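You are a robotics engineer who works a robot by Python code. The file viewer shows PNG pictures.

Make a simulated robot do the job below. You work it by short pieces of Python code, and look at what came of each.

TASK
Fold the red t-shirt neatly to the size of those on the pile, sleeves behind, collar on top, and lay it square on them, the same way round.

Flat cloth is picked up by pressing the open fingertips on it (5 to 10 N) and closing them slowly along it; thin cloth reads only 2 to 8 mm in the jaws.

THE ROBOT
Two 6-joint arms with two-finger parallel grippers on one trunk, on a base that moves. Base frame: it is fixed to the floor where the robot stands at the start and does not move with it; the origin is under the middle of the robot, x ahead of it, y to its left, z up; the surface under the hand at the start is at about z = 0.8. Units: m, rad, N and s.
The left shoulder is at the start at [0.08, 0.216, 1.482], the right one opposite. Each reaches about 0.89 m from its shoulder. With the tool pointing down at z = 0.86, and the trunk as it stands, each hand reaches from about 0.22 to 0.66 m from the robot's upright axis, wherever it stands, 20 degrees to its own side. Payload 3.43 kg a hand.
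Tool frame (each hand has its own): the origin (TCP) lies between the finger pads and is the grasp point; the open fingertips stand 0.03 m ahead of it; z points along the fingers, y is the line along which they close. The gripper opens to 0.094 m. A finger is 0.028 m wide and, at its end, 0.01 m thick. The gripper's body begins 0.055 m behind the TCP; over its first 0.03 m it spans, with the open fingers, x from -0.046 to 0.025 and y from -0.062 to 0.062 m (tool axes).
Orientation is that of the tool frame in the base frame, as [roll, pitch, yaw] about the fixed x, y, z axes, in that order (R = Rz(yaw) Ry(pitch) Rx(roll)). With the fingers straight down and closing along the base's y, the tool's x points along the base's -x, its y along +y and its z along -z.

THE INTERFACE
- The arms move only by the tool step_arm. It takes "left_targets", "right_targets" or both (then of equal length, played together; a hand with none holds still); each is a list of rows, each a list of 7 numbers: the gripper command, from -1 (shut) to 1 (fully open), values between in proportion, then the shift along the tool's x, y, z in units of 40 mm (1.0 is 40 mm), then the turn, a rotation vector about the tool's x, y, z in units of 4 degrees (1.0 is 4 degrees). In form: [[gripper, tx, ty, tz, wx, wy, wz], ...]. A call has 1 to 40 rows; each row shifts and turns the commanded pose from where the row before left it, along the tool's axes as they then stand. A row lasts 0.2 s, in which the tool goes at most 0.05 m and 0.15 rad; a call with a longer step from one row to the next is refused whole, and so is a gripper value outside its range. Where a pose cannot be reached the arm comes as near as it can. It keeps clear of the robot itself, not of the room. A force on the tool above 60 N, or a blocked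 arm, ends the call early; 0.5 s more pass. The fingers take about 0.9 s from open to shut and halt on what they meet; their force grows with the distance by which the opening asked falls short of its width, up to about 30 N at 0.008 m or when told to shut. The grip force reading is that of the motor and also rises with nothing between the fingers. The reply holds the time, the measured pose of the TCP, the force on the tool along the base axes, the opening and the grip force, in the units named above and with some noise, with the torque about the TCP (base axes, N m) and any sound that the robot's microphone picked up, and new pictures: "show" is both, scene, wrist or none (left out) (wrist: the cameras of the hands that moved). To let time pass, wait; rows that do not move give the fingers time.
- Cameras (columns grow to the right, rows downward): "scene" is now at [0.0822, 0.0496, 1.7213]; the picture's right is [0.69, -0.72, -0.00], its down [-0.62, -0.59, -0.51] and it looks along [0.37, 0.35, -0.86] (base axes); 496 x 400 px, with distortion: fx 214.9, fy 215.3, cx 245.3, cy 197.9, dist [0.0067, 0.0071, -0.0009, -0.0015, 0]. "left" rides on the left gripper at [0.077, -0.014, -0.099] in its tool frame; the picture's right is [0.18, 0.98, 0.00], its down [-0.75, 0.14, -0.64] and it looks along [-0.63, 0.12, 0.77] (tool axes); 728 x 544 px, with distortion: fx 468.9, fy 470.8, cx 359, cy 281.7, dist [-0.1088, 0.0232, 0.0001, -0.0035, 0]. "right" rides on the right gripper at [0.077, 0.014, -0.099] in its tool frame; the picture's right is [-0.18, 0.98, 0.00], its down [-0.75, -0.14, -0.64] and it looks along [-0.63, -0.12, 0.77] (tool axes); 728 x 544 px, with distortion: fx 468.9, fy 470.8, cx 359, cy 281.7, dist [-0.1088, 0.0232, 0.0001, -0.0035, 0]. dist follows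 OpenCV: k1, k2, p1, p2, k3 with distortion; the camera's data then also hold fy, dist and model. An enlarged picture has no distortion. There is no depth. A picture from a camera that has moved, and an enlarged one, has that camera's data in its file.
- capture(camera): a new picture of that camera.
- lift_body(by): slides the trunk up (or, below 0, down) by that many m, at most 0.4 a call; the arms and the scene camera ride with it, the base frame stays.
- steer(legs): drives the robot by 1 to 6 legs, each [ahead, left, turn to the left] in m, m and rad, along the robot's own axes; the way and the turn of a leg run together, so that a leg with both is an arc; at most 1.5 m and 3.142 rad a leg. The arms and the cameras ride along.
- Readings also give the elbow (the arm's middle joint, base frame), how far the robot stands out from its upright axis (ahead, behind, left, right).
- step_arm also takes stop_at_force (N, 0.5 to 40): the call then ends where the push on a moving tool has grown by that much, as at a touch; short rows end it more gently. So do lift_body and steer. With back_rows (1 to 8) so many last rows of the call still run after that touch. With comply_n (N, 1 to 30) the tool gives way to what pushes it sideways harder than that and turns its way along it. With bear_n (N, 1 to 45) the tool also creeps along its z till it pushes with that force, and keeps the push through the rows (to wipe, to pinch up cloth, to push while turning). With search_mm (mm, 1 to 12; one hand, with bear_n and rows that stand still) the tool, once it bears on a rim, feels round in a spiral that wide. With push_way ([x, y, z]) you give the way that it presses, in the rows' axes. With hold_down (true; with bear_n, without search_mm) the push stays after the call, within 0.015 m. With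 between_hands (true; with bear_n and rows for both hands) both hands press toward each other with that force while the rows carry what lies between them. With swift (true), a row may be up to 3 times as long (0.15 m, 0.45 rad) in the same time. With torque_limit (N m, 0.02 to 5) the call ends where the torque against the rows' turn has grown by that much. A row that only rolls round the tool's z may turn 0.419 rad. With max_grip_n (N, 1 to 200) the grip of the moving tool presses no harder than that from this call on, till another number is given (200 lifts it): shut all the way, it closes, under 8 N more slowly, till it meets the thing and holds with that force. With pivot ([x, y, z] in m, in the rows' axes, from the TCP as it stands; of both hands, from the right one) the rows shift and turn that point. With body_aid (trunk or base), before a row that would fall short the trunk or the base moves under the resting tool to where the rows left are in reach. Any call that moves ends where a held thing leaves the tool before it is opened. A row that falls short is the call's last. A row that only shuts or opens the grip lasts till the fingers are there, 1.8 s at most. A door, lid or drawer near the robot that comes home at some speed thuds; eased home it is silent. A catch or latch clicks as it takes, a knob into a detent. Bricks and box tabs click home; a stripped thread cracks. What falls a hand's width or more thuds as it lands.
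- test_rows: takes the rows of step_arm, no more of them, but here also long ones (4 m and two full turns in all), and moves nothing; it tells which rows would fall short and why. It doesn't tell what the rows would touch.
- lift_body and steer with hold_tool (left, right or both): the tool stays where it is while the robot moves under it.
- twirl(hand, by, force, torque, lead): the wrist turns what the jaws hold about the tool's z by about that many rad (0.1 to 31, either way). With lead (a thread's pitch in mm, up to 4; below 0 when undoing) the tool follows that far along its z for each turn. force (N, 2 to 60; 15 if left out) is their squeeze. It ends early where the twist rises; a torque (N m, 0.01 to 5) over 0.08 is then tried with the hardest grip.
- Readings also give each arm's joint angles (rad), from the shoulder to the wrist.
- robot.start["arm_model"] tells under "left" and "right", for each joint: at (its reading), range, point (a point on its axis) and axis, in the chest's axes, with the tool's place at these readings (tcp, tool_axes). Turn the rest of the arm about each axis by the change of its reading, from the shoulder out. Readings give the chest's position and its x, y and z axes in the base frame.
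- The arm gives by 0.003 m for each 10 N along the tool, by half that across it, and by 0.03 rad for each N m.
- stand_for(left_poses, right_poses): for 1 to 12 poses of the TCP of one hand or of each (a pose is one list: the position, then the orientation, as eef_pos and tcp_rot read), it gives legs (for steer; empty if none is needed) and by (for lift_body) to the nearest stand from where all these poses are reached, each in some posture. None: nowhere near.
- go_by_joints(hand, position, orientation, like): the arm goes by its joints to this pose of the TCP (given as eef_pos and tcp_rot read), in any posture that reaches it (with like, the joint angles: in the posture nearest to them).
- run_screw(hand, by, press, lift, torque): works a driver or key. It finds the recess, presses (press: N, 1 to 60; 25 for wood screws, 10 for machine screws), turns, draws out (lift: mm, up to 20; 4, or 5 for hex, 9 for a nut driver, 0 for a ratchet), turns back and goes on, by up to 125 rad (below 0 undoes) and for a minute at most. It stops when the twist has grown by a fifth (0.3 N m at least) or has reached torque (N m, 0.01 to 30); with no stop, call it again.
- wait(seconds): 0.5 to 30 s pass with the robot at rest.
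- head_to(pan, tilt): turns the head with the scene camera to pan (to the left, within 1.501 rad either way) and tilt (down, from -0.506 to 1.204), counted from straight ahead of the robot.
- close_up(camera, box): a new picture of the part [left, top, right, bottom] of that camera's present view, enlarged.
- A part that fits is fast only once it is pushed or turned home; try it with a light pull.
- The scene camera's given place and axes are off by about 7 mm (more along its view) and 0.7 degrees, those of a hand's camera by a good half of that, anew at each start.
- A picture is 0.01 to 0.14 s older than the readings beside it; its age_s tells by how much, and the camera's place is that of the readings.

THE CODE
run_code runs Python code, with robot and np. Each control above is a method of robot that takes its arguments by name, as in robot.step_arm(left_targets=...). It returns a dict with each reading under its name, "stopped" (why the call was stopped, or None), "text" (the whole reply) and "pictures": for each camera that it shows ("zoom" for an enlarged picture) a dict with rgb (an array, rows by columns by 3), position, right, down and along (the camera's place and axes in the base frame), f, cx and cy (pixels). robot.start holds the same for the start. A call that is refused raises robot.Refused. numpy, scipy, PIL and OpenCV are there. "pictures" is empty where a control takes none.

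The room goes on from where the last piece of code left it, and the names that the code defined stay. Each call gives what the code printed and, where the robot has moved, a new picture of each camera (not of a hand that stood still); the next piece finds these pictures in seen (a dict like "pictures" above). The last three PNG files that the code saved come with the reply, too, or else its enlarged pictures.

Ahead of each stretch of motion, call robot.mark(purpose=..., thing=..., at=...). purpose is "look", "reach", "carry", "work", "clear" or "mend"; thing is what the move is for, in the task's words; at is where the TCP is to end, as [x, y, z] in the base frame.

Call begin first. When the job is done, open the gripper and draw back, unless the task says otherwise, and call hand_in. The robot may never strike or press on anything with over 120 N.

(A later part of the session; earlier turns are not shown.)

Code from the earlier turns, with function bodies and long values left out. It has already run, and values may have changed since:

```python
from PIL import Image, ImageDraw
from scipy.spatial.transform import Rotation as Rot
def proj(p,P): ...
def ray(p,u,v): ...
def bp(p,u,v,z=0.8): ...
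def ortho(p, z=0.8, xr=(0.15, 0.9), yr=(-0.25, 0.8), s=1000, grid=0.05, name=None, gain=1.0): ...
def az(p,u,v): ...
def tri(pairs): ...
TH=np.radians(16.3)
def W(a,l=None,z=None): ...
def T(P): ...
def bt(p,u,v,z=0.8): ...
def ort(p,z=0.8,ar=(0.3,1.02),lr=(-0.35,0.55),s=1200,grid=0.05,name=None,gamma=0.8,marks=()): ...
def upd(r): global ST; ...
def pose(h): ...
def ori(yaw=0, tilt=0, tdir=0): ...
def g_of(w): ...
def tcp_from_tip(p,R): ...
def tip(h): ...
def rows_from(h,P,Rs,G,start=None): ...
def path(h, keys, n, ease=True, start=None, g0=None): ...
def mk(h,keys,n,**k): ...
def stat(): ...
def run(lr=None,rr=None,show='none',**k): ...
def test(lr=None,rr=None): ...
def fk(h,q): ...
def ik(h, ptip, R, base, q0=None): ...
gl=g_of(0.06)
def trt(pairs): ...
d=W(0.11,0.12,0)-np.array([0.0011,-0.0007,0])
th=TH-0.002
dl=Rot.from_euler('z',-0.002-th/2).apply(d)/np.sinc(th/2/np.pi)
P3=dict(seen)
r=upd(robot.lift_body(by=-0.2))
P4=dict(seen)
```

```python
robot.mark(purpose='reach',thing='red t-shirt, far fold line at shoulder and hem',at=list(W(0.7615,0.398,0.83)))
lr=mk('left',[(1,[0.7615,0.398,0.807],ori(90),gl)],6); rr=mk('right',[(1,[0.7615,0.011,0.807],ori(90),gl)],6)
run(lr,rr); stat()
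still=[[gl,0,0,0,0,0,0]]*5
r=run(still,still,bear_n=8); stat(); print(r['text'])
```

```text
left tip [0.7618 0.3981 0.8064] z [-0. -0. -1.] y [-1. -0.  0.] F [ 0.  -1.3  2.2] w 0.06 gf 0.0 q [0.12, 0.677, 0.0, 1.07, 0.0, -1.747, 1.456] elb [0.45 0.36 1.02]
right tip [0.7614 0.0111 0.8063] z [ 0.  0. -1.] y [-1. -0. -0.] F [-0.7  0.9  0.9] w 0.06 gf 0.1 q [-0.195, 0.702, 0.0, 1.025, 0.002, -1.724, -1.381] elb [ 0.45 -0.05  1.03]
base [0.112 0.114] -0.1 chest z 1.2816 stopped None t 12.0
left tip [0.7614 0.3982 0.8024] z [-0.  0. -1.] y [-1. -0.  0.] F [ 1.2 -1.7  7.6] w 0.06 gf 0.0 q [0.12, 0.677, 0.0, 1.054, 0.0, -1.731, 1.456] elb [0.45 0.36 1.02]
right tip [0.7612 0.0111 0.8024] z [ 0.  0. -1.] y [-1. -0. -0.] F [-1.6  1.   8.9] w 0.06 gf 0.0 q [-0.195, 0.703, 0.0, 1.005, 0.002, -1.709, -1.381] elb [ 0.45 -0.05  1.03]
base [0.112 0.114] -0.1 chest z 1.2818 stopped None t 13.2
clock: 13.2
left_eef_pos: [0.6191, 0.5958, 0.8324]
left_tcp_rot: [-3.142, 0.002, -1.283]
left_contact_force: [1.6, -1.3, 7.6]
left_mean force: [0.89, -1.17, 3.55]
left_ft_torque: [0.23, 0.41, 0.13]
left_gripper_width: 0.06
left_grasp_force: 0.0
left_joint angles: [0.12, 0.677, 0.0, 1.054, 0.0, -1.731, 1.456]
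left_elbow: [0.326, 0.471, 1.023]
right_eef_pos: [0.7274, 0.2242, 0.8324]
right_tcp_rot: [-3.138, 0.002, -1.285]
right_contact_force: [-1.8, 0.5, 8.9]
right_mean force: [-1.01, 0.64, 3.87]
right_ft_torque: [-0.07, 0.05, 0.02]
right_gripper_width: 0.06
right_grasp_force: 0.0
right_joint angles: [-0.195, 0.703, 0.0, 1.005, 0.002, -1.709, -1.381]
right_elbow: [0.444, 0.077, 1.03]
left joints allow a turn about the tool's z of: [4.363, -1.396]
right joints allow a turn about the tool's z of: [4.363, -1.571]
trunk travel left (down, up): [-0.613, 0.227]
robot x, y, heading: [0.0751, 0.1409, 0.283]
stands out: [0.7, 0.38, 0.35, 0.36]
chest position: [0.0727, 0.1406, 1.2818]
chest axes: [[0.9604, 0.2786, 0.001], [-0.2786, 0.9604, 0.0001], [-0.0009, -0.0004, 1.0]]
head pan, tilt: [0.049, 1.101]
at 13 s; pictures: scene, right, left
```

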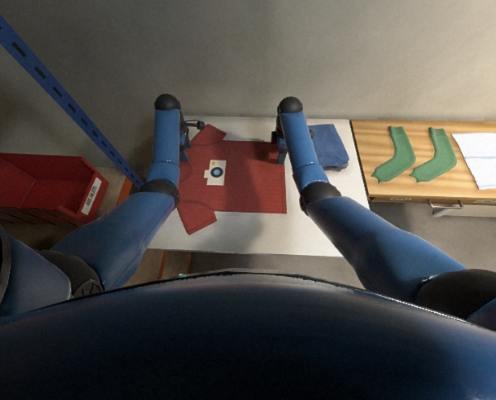

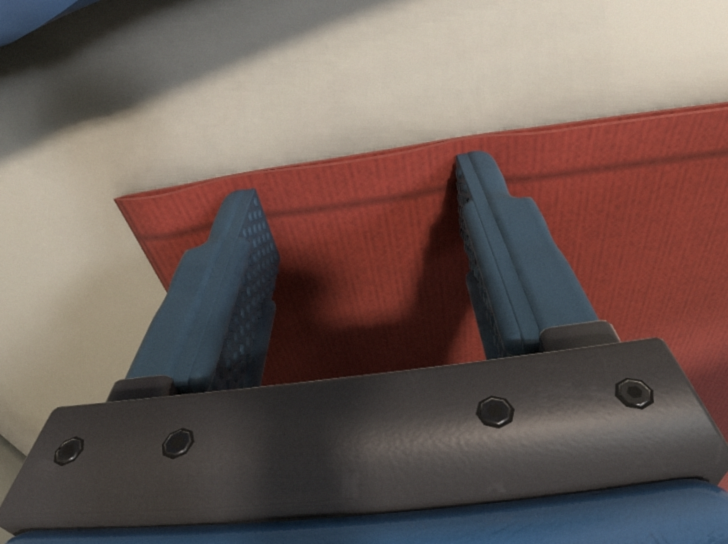

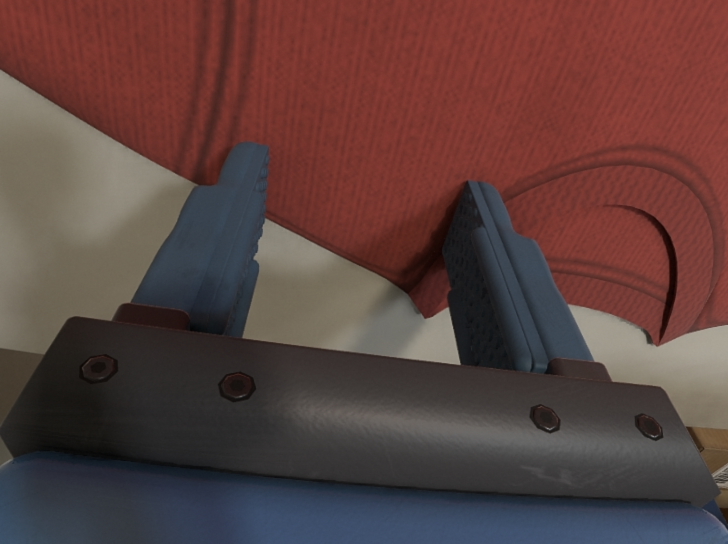

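```python
robot.mark(purpose='work',thing='red t-shirt, pinch the fold line',at=list(W(0.7615,0.398,0.832)))
def closing(g0,n=10): return [[float(g),0,0,0,0,0,0] for g in np.linspace(g0,-1,n+1)[1:]]+[[-1,0,0,0,0,0,0]]*2
r=run(closing(gl),closing(gl),bear_n=8); stat()
```

```text
left tip [0.7612 0.3977 0.8027] z [ 0.  0. -1.] y [-1. -0. -0.] F [ 0.4 -2.5  7.4] w 0.006 gf 3.6 q [0.12, 0.677, 0.0, 1.058, 0.0, -1.733, 1.456] elb [0.44 0.36 1.02]
right tip [0.7606 0.0113 0.8026] z [ 0. -0. -1.] y [-1. -0. -0.] F [-0.3  0.7  8.4] w 0.0068 gf 3.5 q [-0.197, 0.705, 0.0, 1.005, -0.002, -1.71, -1.379] elb [ 0.45 -0.05  1.03]
base [0.112 0.114] -0.1 chest z 1.2816 stopped None t 23.8
at 24 s; pictures: scene, right, left
```

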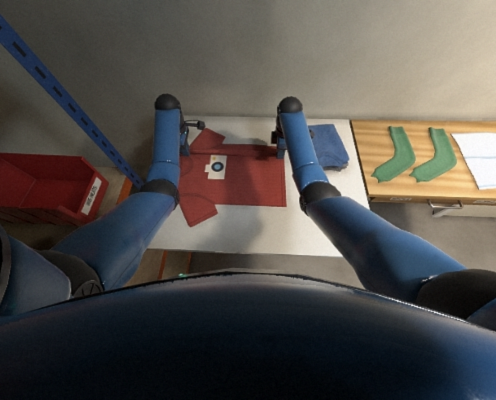

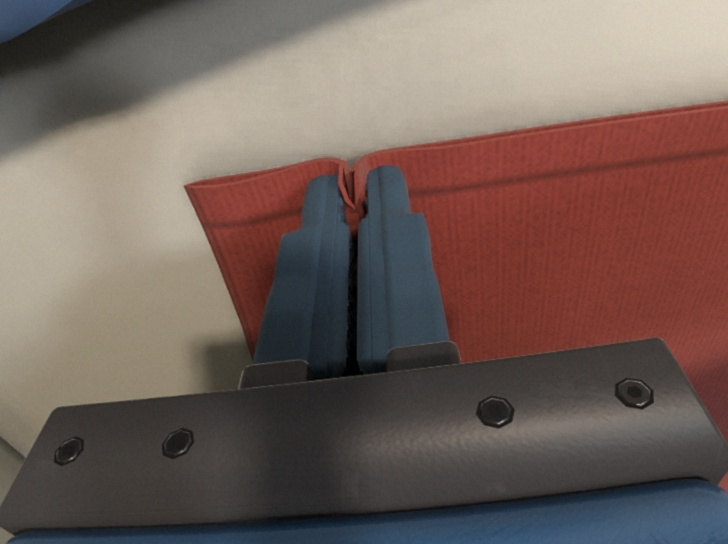

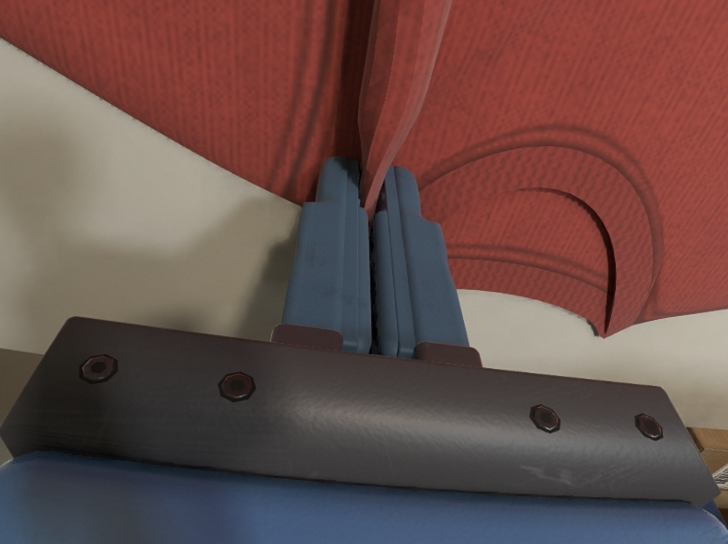

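```python
robot.close_up(camera='right',box=[290,130,420,250])
robot.close_up(camera='scene',box=[160,110,310,240])
LL,LR=0.398,0.011
def both(keys,n,dl=0,**k):
    return (mk('left',[(s,[a,LL+dl,z],ori(90,t),g) for s,a,z,t,g in keys],n,**k), mk('right',[(s,[a,LR+dl,z],ori(90,t),g) for s,a,z,t,g in keys],n,**k))
lr,rr=both([(0.5,0.775,0.99,24,-1),(1,0.84,1.175,45,-1)],22)
test(lr,rr)
```

```text
left_targets max step 0.02 0.044
right_targets max step 0.02 0.044
every row is in reach
at 24 s; pictures: scene, 028_zoom.png, 029_zoom.png
```

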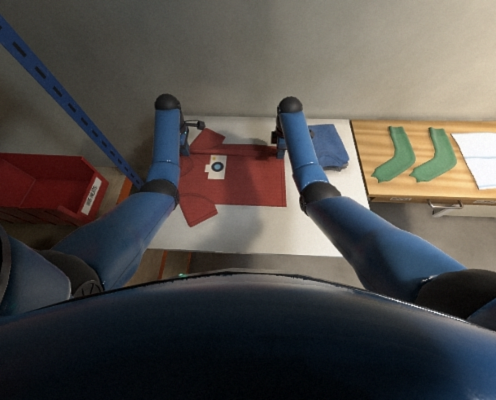

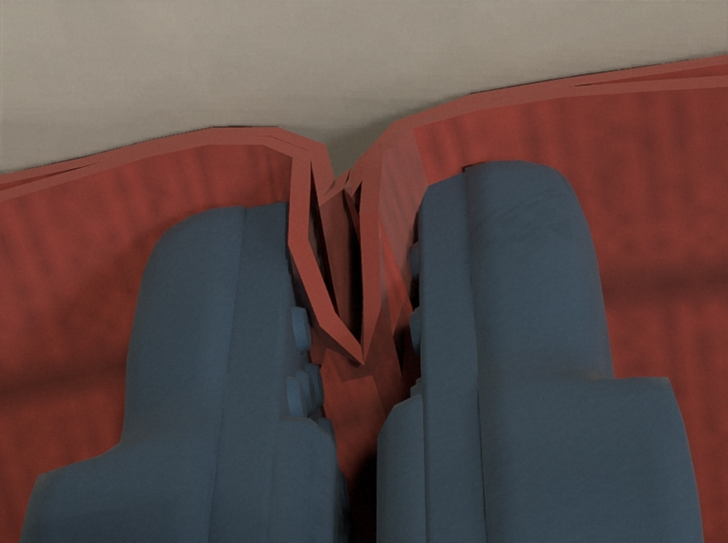

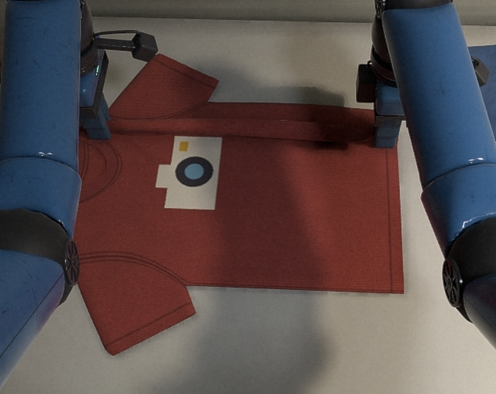

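```python
robot.mark(purpose='work',thing='red t-shirt, lift by the fold line to turn it over',at=list(W(0.765,0.398,0.95)))
lr,rr=both([(1,0.765,0.92,14,-1)],10)
run(lr,rr); stat()
robot.close_up(camera='scene',box=[150,80,320,240])
```

```text
left tip [0.766  0.3981 0.9159] z [ 0.24  0.   -0.97] y [-0.97  0.01 -0.24] F [-0.1 -1.5 -0.9] w 0.0041 gf 29.6 q [0.131, 0.606, 0.0, 1.536, 0.031, -1.904, 1.45] elb [0.43 0.36 1.  ]
right tip [0.7654 0.0106 0.9158] z [ 0.24  0.   -0.97] y [-0.97  0.01 -0.24] F [ 0.2  0.  -0.9] w 0.0049 gf 29.7 q [-0.213, 0.623, 0.0, 1.499, -0.052, -1.89, -1.377] elb [ 0.43 -0.05  1.01]
base [0.112 0.114] -0.1 chest z 1.2816 stopped None t 26.2
at 27 s; pictures: scene, right, left, 033_zoom.png
```

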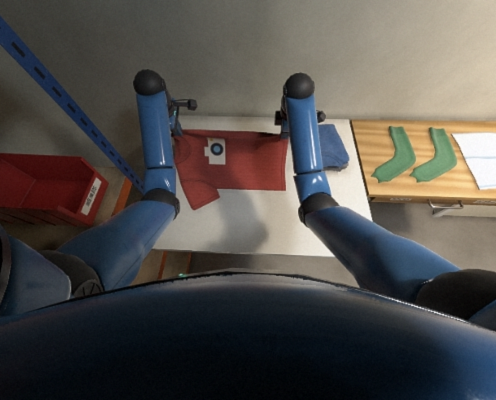

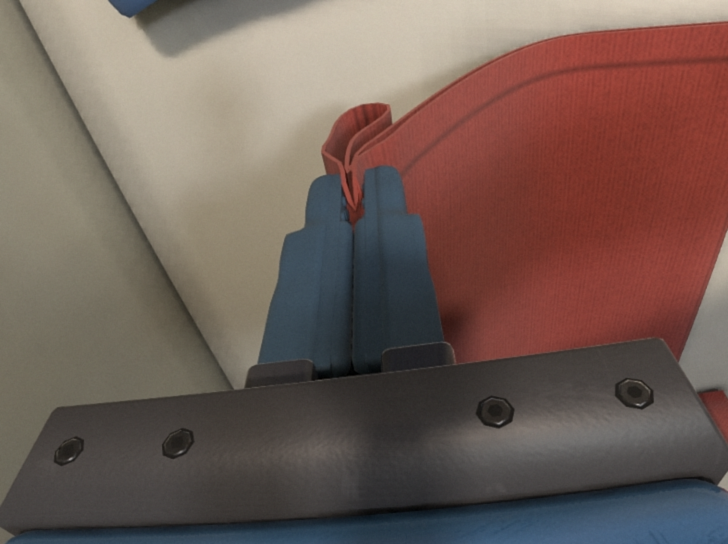

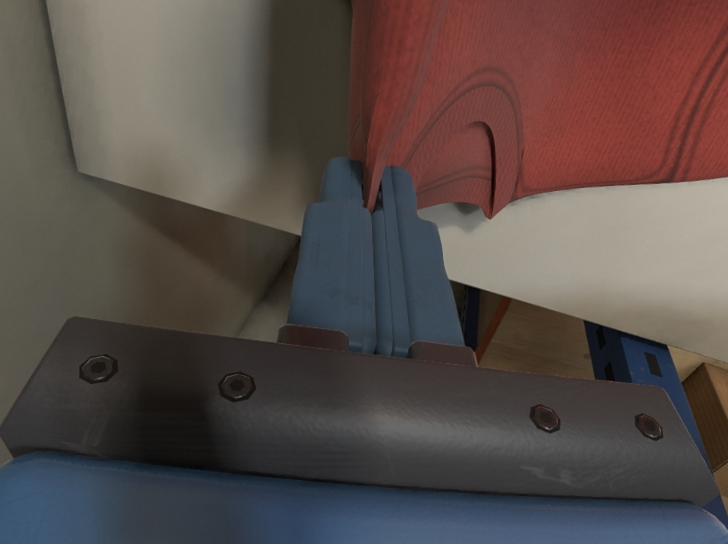

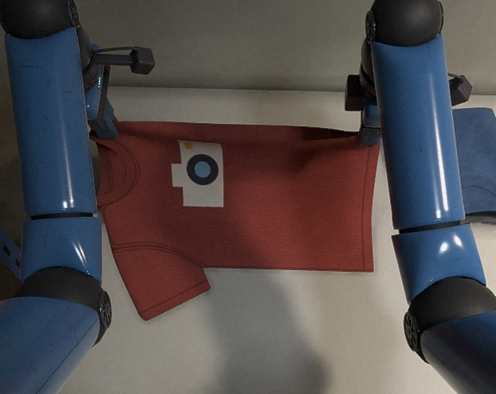

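```python
robot.mark(purpose='work',thing='red t-shirt, lift by the fold line to turn it over',at=list(W(0.82,0.398,1.17)))
lr,rr=both([(0.5,0.795,1.04,32,-1),(1,0.84,1.15,45,-1)],16)
run(lr,rr); stat()
robot.close_up(camera='scene',box=[130,30,340,220])
```

```text
left tip [0.8388 0.3994 1.1506] z [ 0.71 -0.   -0.7 ] y [-0.7  -0.   -0.71] F [ 1.2 -1.9 -1.8] w 0.004 gf 30.7 q [0.145, 0.824, 0.0, 1.78, 0.106, -1.817, 1.497] elb [0.48 0.37 1.06]
right tip [0.8405 0.011  1.1496] z [ 0.71  0.01 -0.71] y [-0.71  0.   -0.71] F [-2.1 -1.  -0.6] w 0.0047 gf 30.2 q [-0.227, 0.843, 0.0, 1.733, -0.157, -1.801, -1.447] elb [ 0.48 -0.04  1.07]
base [0.112 0.114] -0.1 chest z 1.2816 stopped None t 30.8
at 31 s; pictures: scene, right, left, 036_zoom.png
```

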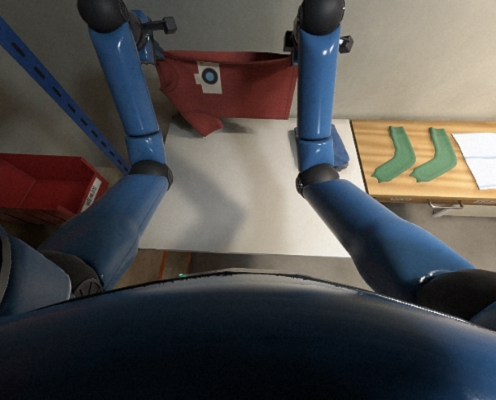

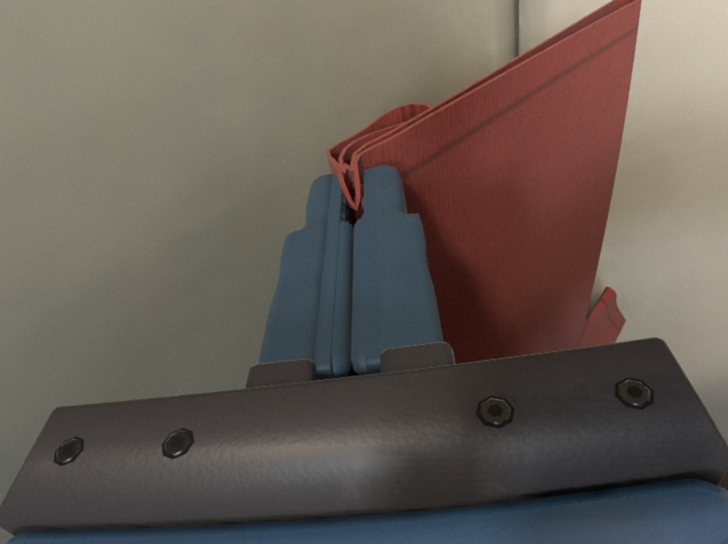

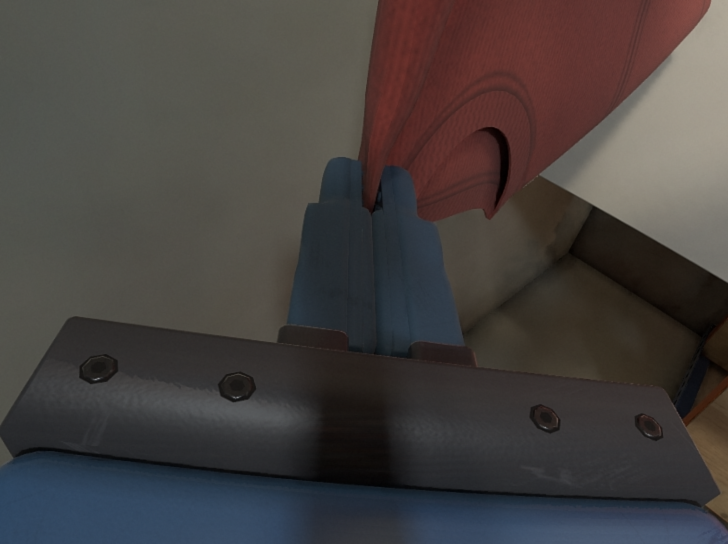

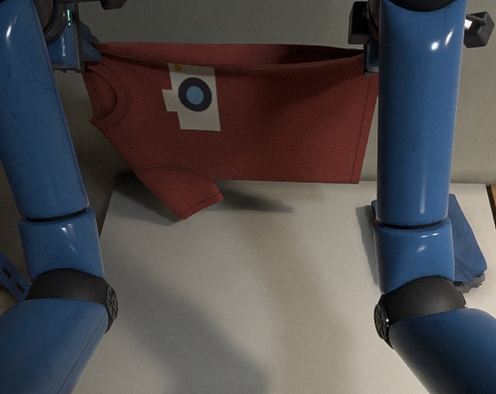

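```python
def zoom(cam,box,name,gamma=0.65,sc=2):
    p=robot.close_up(camera=cam,box=list(box))['pictures']['zoom']
    im=np.clip(255*(p['rgb']/255.)**gamma,0,255).astype(np.uint8)
    Image.fromarray(im).resize((int(im.shape[1]*sc),int(im.shape[0]*sc)),Image.BICUBIC).save(name); return p
za=zoom('scene',[145,35,310,150],'g1.png')
zb=zoom('right',[540,250,680,380],'g2.png',sc=1)
zc=zoom('right',[300,70,480,230],'g3.png',sc=1)
```

```text
at 31 s; pictures: g1.png, g2.png, g3.png
```

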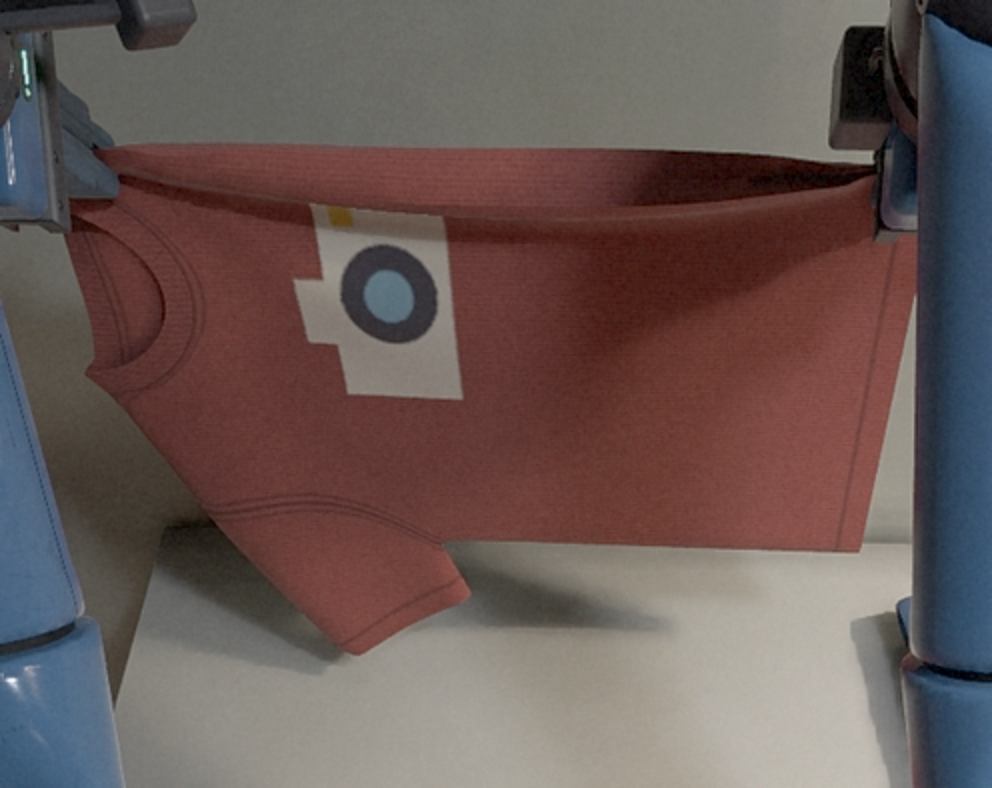

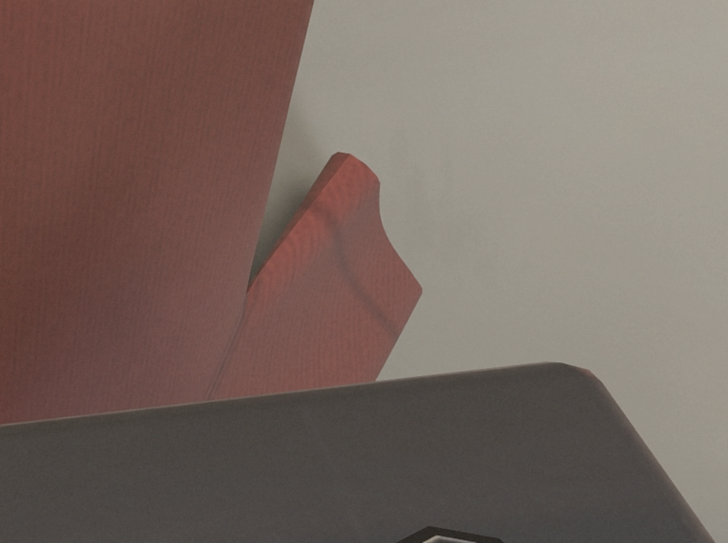

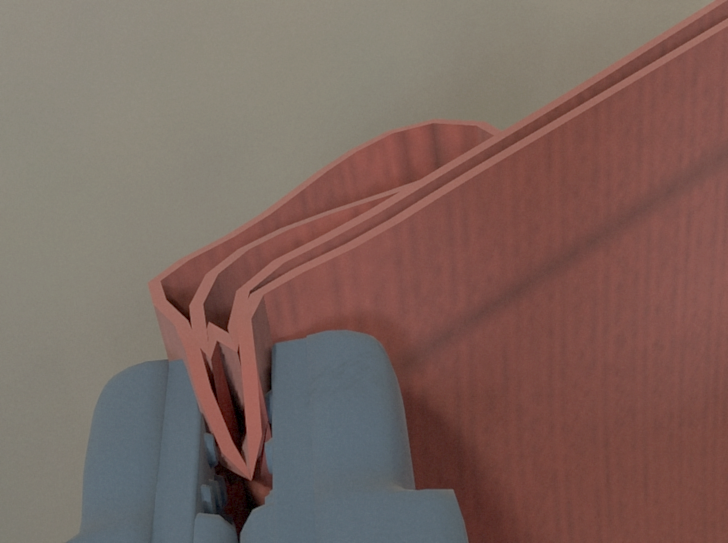

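```python
P5=dict(seen)
print('tip',trt([(za,355/2,655/2),(zb,422,290)]))
print('cuff low',trt([(za,470/2,594/2),(zb,345,153)]))
print('armpit',trt([(za,443/2,543/2),(zb,247,291)]))
print('hem corner',trt([(za,860/2,552/2),(P5['right'],642,-3)]))
print('tip on plane',bt(za,355/2,655/2),bt(zb,422,290))
```

```text
tip (array([0.8236, 0.3159, 0.8417]), [array([-0.1, -0.2]), array([ 1.4, -0.7])])
cuff low (array([0.8331, 0.2339, 0.8929]), [array([-0.5, -0.8]), array([ 5.3, -3.2])])
armpit (array([0.8359, 0.2471, 0.931 ]), [array([-0.1, -0.2]), array([ 1.5, -0.7])])
hem corner (array([ 0.8272, -0.0093,  0.9436]), [array([-0.6, -0.4]), array([ 1.3, -1.7])])
tip on plane [0.86127792 0.32790464 0.8       ] [0.83294383 0.35742661 0.8       ]
at 31 s; pictures: none, as the robot has not moved
```

```python
robot.mark(purpose='work',thing='red t-shirt, lay it face down with the first side folded in',at=list(W(0.455,0.378,0.84)))
keys=[(0.12,0.822,-0.015,1.112,45),(0.30,0.745,-0.02,1.05,44),(0.62,0.607,-0.02,0.92,40),(0.87,0.515,-0.02,0.832,38),(1,0.473,-0.02,0.816,38)]
lr=mk('left',[(s,[a,LL+d,z],ori(90,t),-1) for s,a,d,z,t in keys],32)
rr=mk('right',[(s,[a,LR+d,z],ori(90,t),-1) for s,a,d,z,t in keys],32)
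test(lr,rr)
for h,l_ in (('left',0.378),('right',-0.009)):
    q,e,pts=ik(h,[0.473,l_,0.816],ori(90,38),(0.112,0.114,0,1.2816)); print(h,q.round(2),round(e,4),'elbow',pts[3].round(2))
```

```text
left_targets max step 0.021 0.008
right_targets max step 0.021 0.008
left hand would fall short: row 30, 31 (row 30: the arm would meet the robot's body; short by 0.008 m and 0.0 rad; no clear posture reaches the last pose from here; it does with the base 0.071 m ahead and 0.071 to the left; it does with the tool turned by [-0.07, 0.244, 0.0] rad about the base axes; with body_aid the robot looks for a place from which the rows are in reach)
left [ 0.34 -0.59  0.    2.41  0.22 -1.19  1.21] 0.0 elbow [0.03 0.27 0.96]
right [-0.6  -0.53  0.    2.37 -0.37 -1.29 -0.97] 0.0 elbow [ 0.07 -0.19  0.95]
at 31 s; pictures: scene
```

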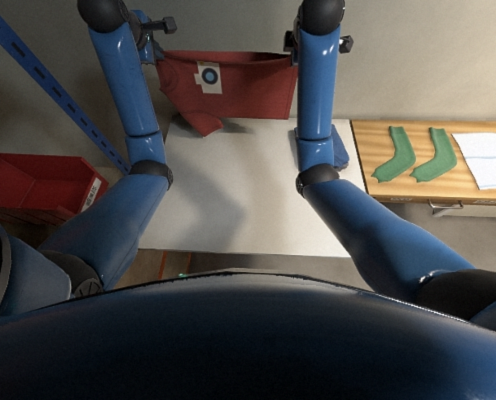

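```python
keys=[(0.12,0.824,-0.015,1.112,45),(0.30,0.748,-0.02,1.05,43),(0.62,0.61,-0.02,0.92,37),(0.87,0.519,-0.02,0.832,32),(1,0.478,-0.02,0.814,30)]
lr=mk('left',[(s,[a,LL+d,z],ori(90,t),-1) for s,a,d,z,t in keys],32)
rr=mk('right',[(s,[a,LR+d,z],ori(90,t),-1) for s,a,d,z,t in keys],32)
t=robot.test_rows(left_targets=lr,right_targets=rr)['text']; print(t)
if t.startswith('every row'):
    robot.mark(purpose='work',thing='red t-shirt, lay it face down with the first side folded in',at=list(W(0.463,0.378,0.84)))
    run(lr,rr); stat()
    za=zoom('scene',[140,120,320,270],'g1.png')
    ort(za,name='o1.png')
```

```text
every row is in reach
left tip [0.4776 0.3767 0.814 ] z [ 0.5  -0.   -0.86] y [-0.86 -0.   -0.5 ] F [ 1.5 -1.8  0.2] w 0.004 gf 29.7 q [0.274, -0.485, 0.0, 2.403, 0.14, -1.408, 1.316] elb [0.06 0.29 0.94]
right tip [ 0.4784 -0.0098  0.8136] z [ 0.5  -0.   -0.86] y [-0.86 -0.   -0.5 ] F [ 0.4 -0.7  0.5] w 0.0046 gf 30.3 q [-0.501, -0.426, 0.0, 2.367, -0.25, -1.47, -1.108] elb [ 0.09 -0.16  0.94]
base [0.112 0.114] -0.1 chest z 1.2816 stopped None t 38.1
at 38 s; pictures: scene, right, left, g1.png, o1.png
```

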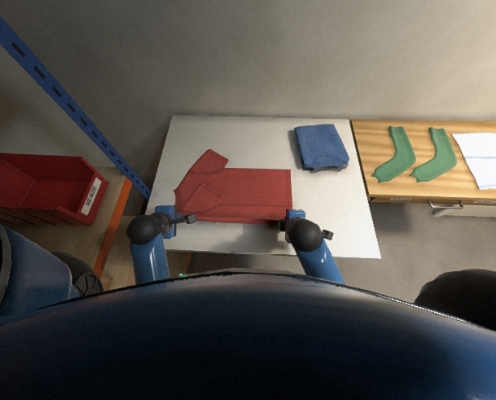

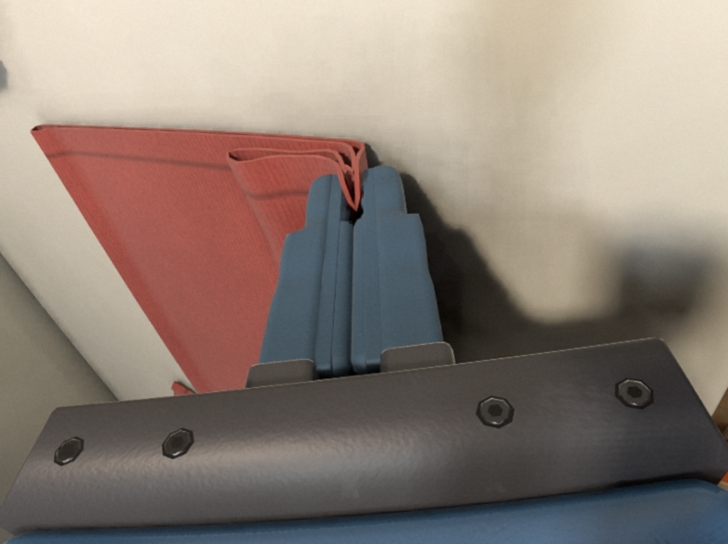

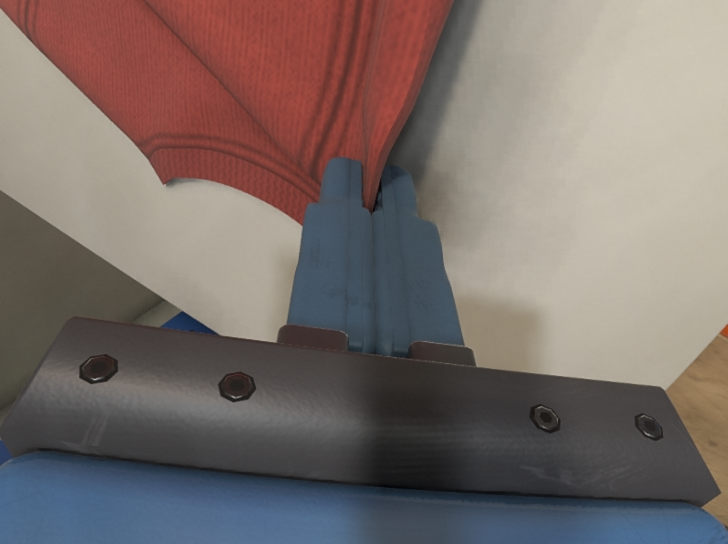

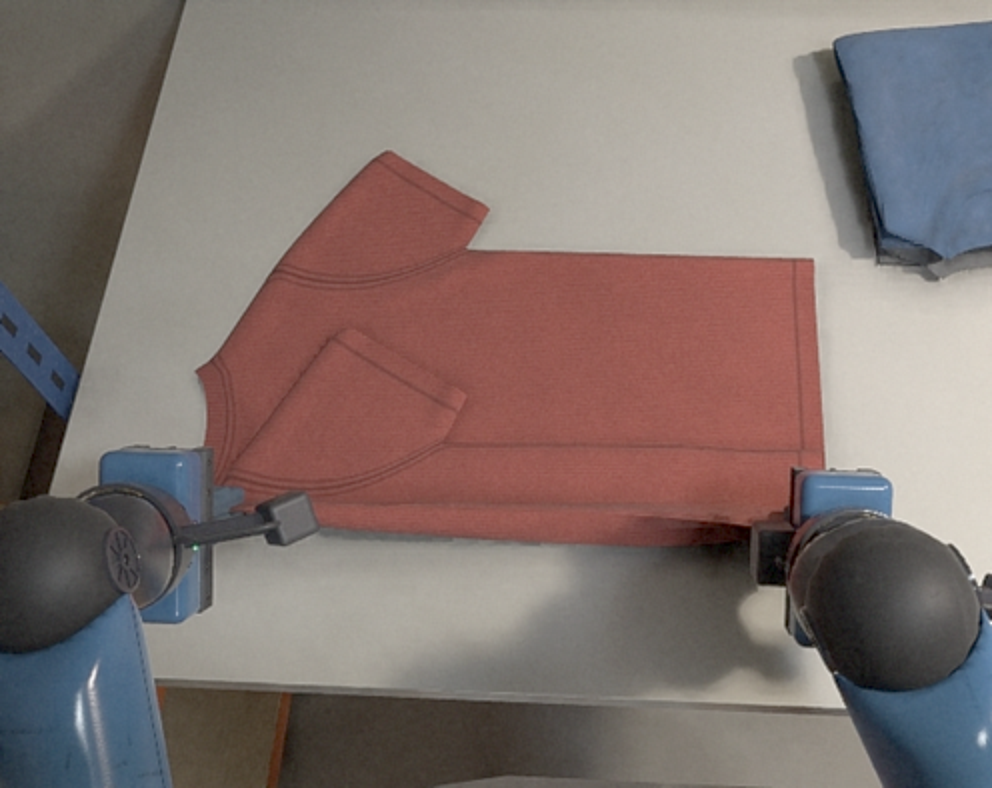

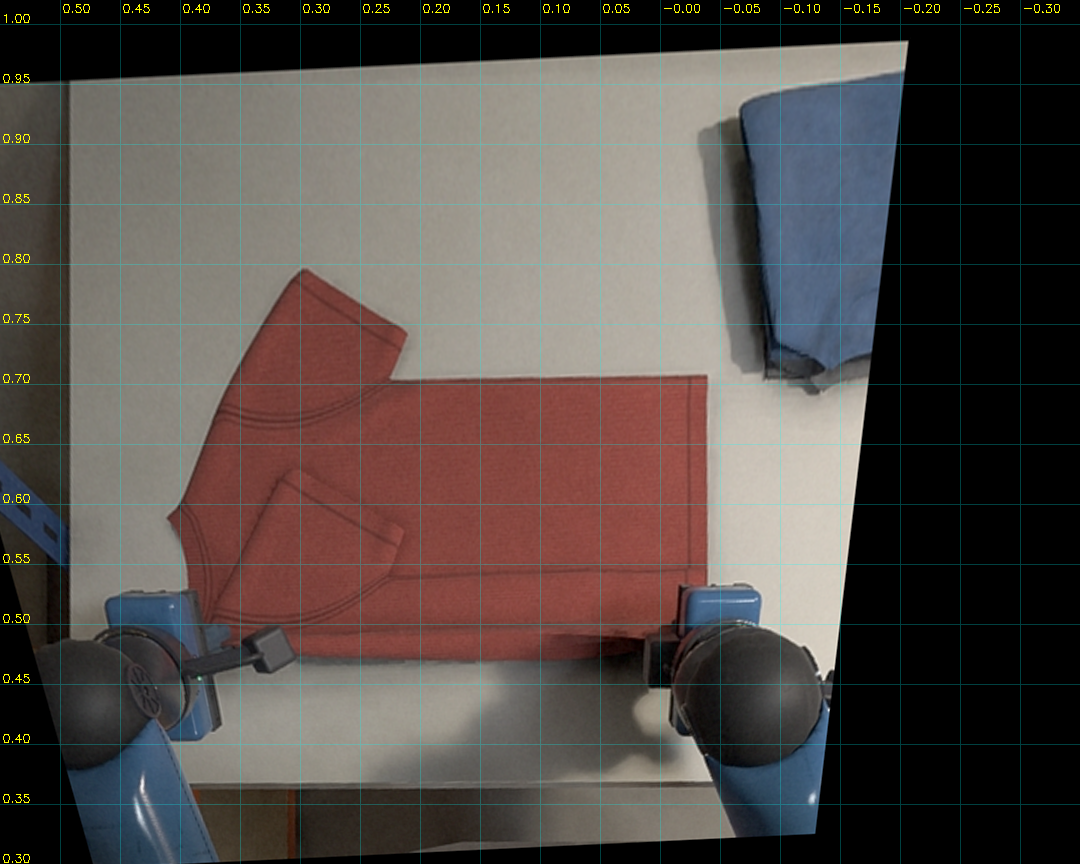

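```python
g2=g_of(0.036)
def rel(h,l0,a1,l1):
    return [(0.10,[0.476,l0,0.818],ori(90,29),g_of(0.022)),(0.25,[0.462,l0,0.845],ori(90,24),g_of(0.03)),(0.38,[0.475,l0,0.885],ori(90,24),g2),(0.7,[(0.475+a1)/2+0.02,(l0+l1)/2,0.895],ori(90,15),g2),(1,[a1,l1,0.85],ori(90,3),g2)]
lr=mk('left',rel('left',0.377,0.763,0.298),26); rr=mk('right',rel('right',-0.0098,0.683,-0.01),26)
lr=[[g_of(0.02),0,0,0,0,0,0]]+[[max(x[0],g_of(0.02))]+x[1:] for x in lr]; rr=[[g_of(0.02),0,0,0,0,0,0]]+[[max(x[0],g_of(0.02))]+x[1:] for x in rr]
test(lr,rr)
t=robot.test_rows(left_targets=lr,right_targets=rr)['text']
if t.startswith('every row'):
    robot.mark(purpose='clear',thing='red t-shirt, first crease',at=list(W(0.46,0.377,0.91)))
    run(lr[:11],rr[:11]); stat()
    za=zoom('scene',[140,120,320,270],'g1.png')
    ort(za,name='o1.png')
```

```text
left_targets max step 0.029 0.03
right_targets max step 0.021 0.03
left hand would fall short: row 11 (row 11: joint 3 at its end (1 is at the shoulder); short by 0.005 m and 0.0 rad; another posture of the arm reaches the last pose; with body_aid the robot looks for a place from which the rows are in reach)
right hand would fall short: row 16, 17, 18, 19, 20 (row 16: joint 5 at its end (1 is at the shoulder); short by 0.021 m and 0.035 rad; another posture of the arm reaches the last pose; with body_aid the robot looks for a place from which the rows are in reach)
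at 38 s; pictures: scene
```

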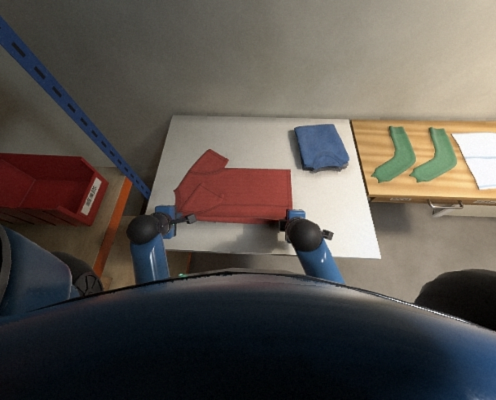

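```python
robot.mark(purpose='clear',thing='red t-shirt, first crease',at=list(W(0.45,0.377,0.92)))
def rel(l0): return [(0.4,[0.474,l0,0.819],ori(90,29),g_of(0.024)),(1,[0.460,l0,0.836],ori(90,25),g_of(0.03))]
o=[[g_of(0.018),0,0,0,0,0,0]]
lr=o+mk('left',rel(0.377),6,g0=g_of(0.018)); rr=o+mk('right',rel(-0.0098),6,g0=g_of(0.018))
t=robot.test_rows(left_targets=lr,right_targets=rr)['text']; print(t)
if t.startswith('every row'):
    run(lr,rr); upd(robot.lift_body(by=0.06)); stat()
    za=zoom('scene',[140,120,320,270],'g1.png')
    ort(za,name='o1.png')
```

```text
every row is in reach
left tip [0.4597 0.3773 0.8954] z [ 0.42 -0.   -0.91] y [-0.91  0.   -0.42] F [ 1.1 -0.6 -0.6] w 0.029 gf 0.1 q [0.274, -0.447, 0.0, 2.484, 0.115, -1.62, 1.325] elb [0.07 0.3  1.  ]
right tip [ 0.4595 -0.0102  0.8957] z [ 0.42 -0.   -0.91] y [-0.91 -0.   -0.42] F [1.2 1.5 0.8] w 0.0296 gf 0.0 q [-0.492, -0.391, 0.0, 2.449, -0.201, -1.669, -1.14] elb [ 0.1  -0.15  0.99]
base [0.112 0.114] -0.1 chest z 1.3422 stopped None t 41.5
at 42 s; pictures: scene, right, left, g1.png, o1.png
```

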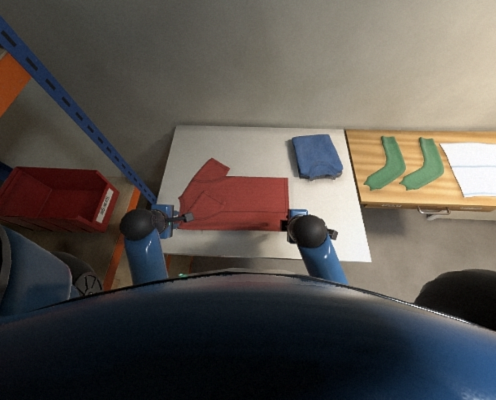

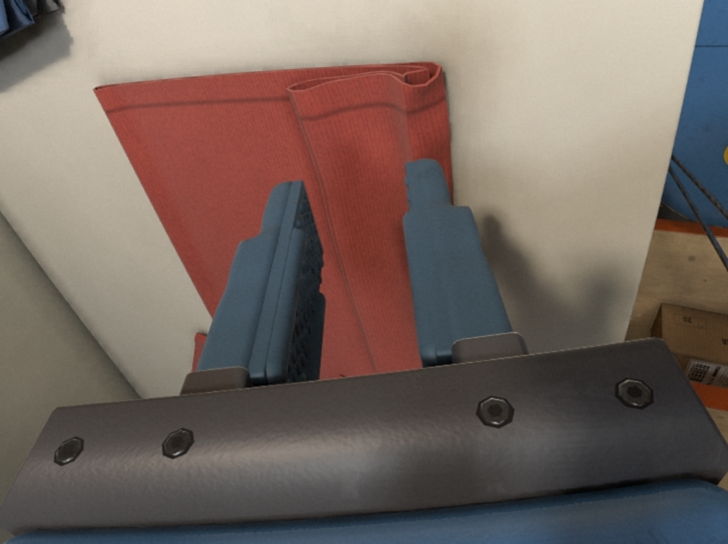

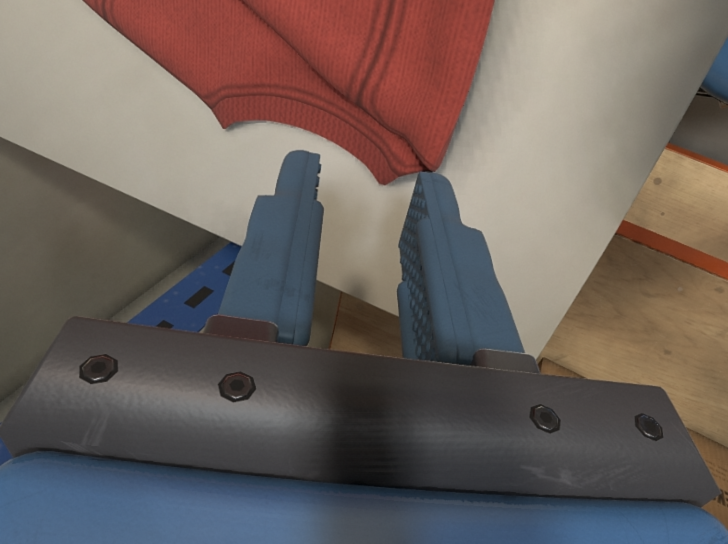

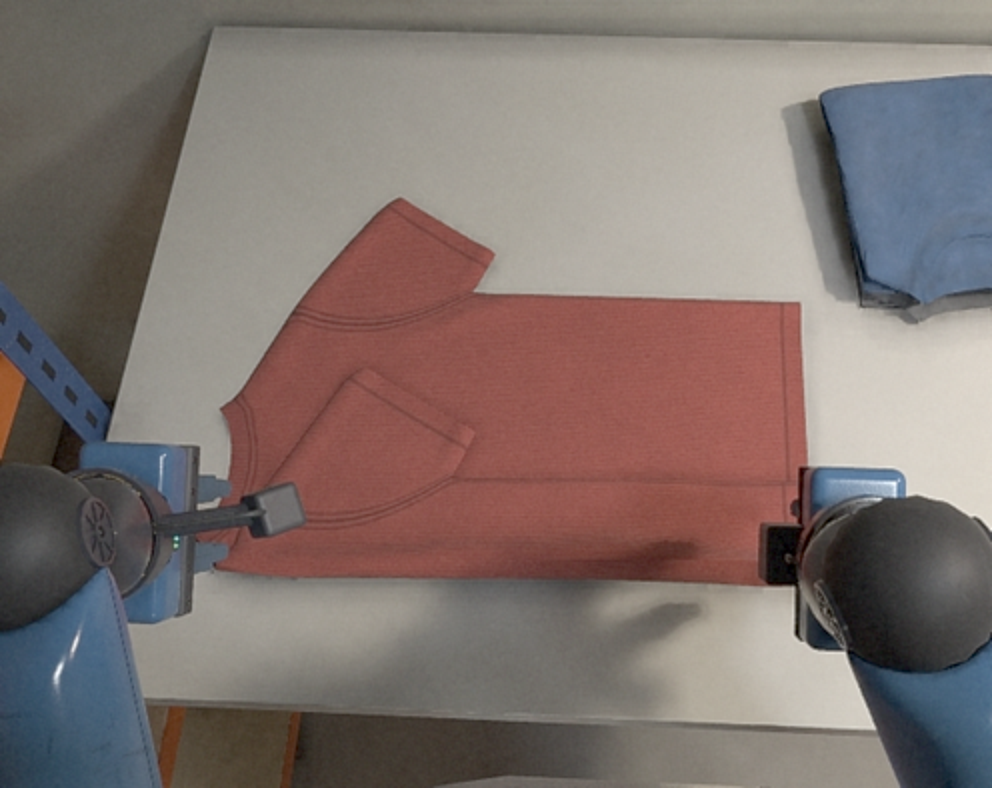

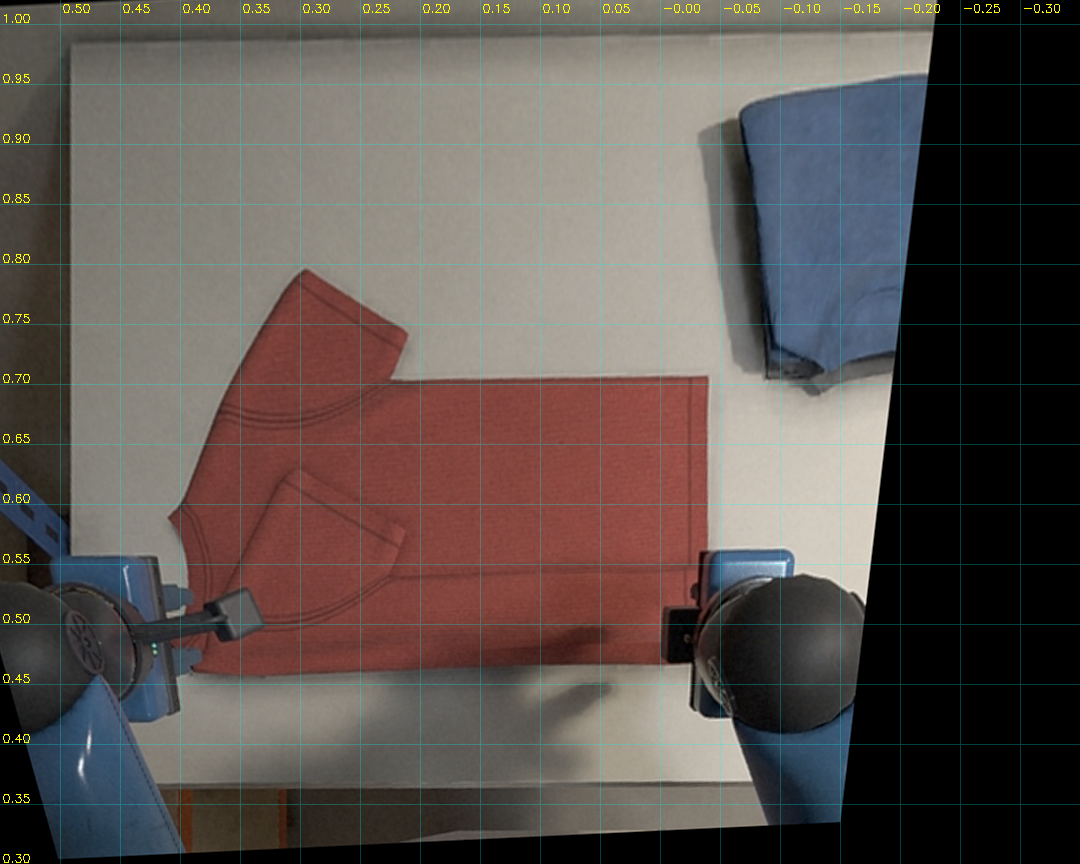

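```python
P6=dict(seen); Z6=za
for k,(uv,z) in {'neck far':((224,128),0.802),'neck near':((383,184),0.802),'crease top':((438,170),0.806),'crease':((470,80),0.806),'crease2':((494,0),0.806),'sh edge':((83,0),0.802)}.items(): print('L',k,bt(P6['left'],*uv,z).round(4))
for k,(uv,z) in {'hem far':((94,88),0.802),'side':((212,318),0.802),'flap edge':((288,89),0.808),'crease':((443,66),0.808),'crease2':((453,190),0.806),'hem mid':((270,70),0.802)}.items(): print('R',k,bt(P6['right'],*uv,z).round(4))
for k,(uv,z) in {'hem far':((800,303),0.802),'neck far':((221,408),0.802),'tip':((400,198),0.802),'cuff low':((495,255),0.802),'armpit':((475,293),0.802),'tip1':((365,368),0.807),'crease L':((260,575),0.805),'crease M':((500,578),0.805),'crease R':((750,583),0.805),'corner FL':((213,27),0.8)}.items(): print('S',k,bt(Z6,uv[0]/2,uv[1]/2,z).round(4))
zoom('right',[270,40,470,140],'g1.png',sc=1.5)
```

```text
L neck far [0.5855 0.4176 0.802 ]
L neck near [0.4825 0.4152 0.802 ]
L crease top [0.4558 0.3951 0.806 ]
L crease [0.4538 0.3504 0.806 ]
L crease2 [0.4539 0.3179 0.806 ]
L sh edge [0.6924 0.3683 0.802 ]
R hem far [ 0.7    -0.0287  0.802 ]
R side [0.701  0.1905 0.802 ]
R flap edge [ 0.5384 -0.0205  0.808 ]
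R crease [ 0.456  -0.0276  0.808 ]
R crease2 [0.4567 0.0344 0.806 ]
R hem mid [ 0.5508 -0.0289  0.802 ]
S hem far [ 0.7042 -0.0398  0.802 ]
S neck far [0.5879 0.4081 0.802 ]
S tip [0.7932 0.2943 0.802 ]
S cuff low [0.739  0.2092 0.802 ]
S armpit [0.7013 0.2225 0.802 ]
S tip1 [0.6253 0.3011 0.807 ]
S crease L [0.4555 0.3541 0.805 ]
S crease M [0.4614 0.1834 0.805 ]
S crease R [0.4661 0.0061 0.805 ]
S corner FL [0.9822 0.4911 0.8   ]
at 42 s; pictures: g1.png
```

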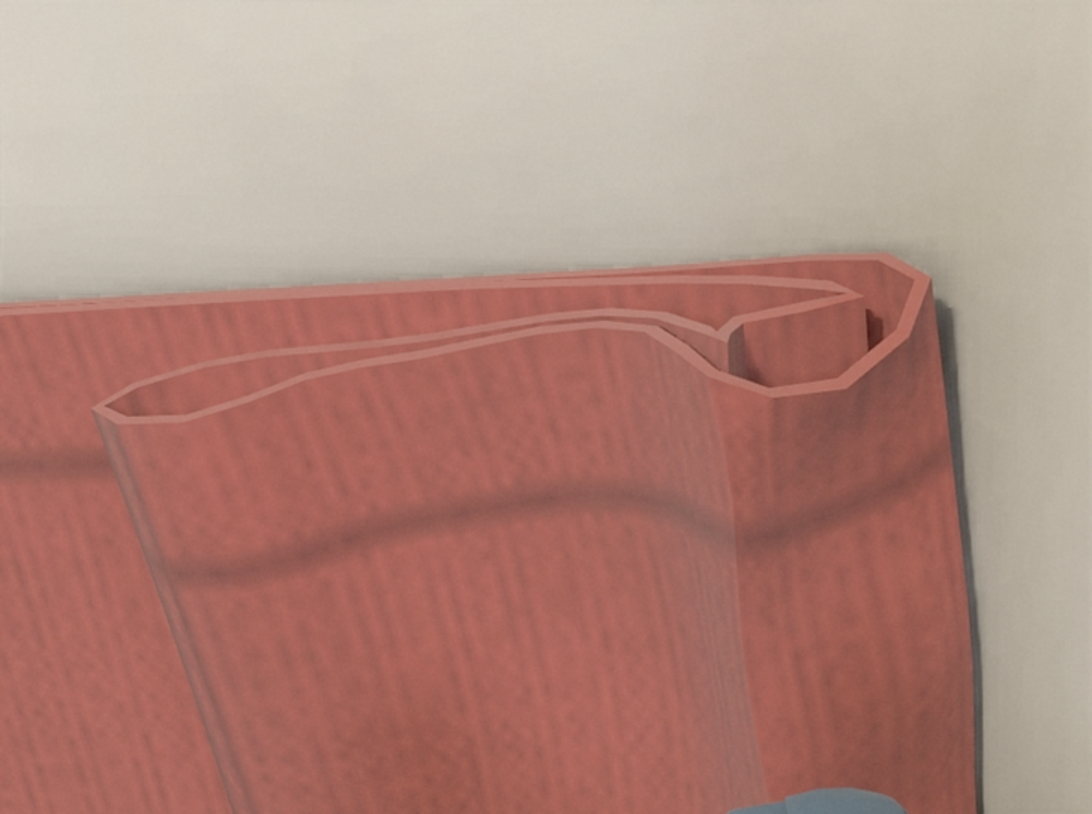

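```python
gL,gR=g_of(0.04),g_of(0.032)
lr=mk('left',[(0.55,[0.64,0.33,0.895],ori(90,11),gL),(1,[0.759,0.298,0.835],ori(90,0),gL)],14)
rr=mk('right',[(0.55,[0.60,-0.0105,0.88],ori(90,13),gR),(1,[0.679,-0.0105,0.835],ori(90,0),gR)],14)
t=robot.test_rows(left_targets=lr,right_targets=rr)['text']; print(t)
if t.startswith('every row'):
    robot.mark(purpose='reach',thing='red t-shirt, second sleeve tip and hem corner',at=list(W(0.759,0.298,0.865)))
    run(lr,rr); stat()
```

```text
every row is in reach
left tip [0.7597 0.2982 0.8362] z [ 0.  0. -1.] y [-1. -0. -0.] F [-0.  -1.1  1.3] w 0.039 gf 0.1 q [-0.054, 0.653, 0.0, 1.019, -0.002, -1.669, 1.628] elb [0.44 0.32 1.08]
right tip [ 0.6797 -0.0099  0.8354] z [ 0.    0.01 -1.  ] y [-1. -0. -0.] F [-0.5  0.2  1.2] w 0.0326 gf 0.0 q [-0.183, 0.417, 0.0, 1.41, 0.005, -1.824, -1.389] elb [ 0.37 -0.07  1.03]
base [0.112 0.114] -0.1 chest z 1.3422 stopped None t 45.3
at 45 s; pictures: scene, right, left
```

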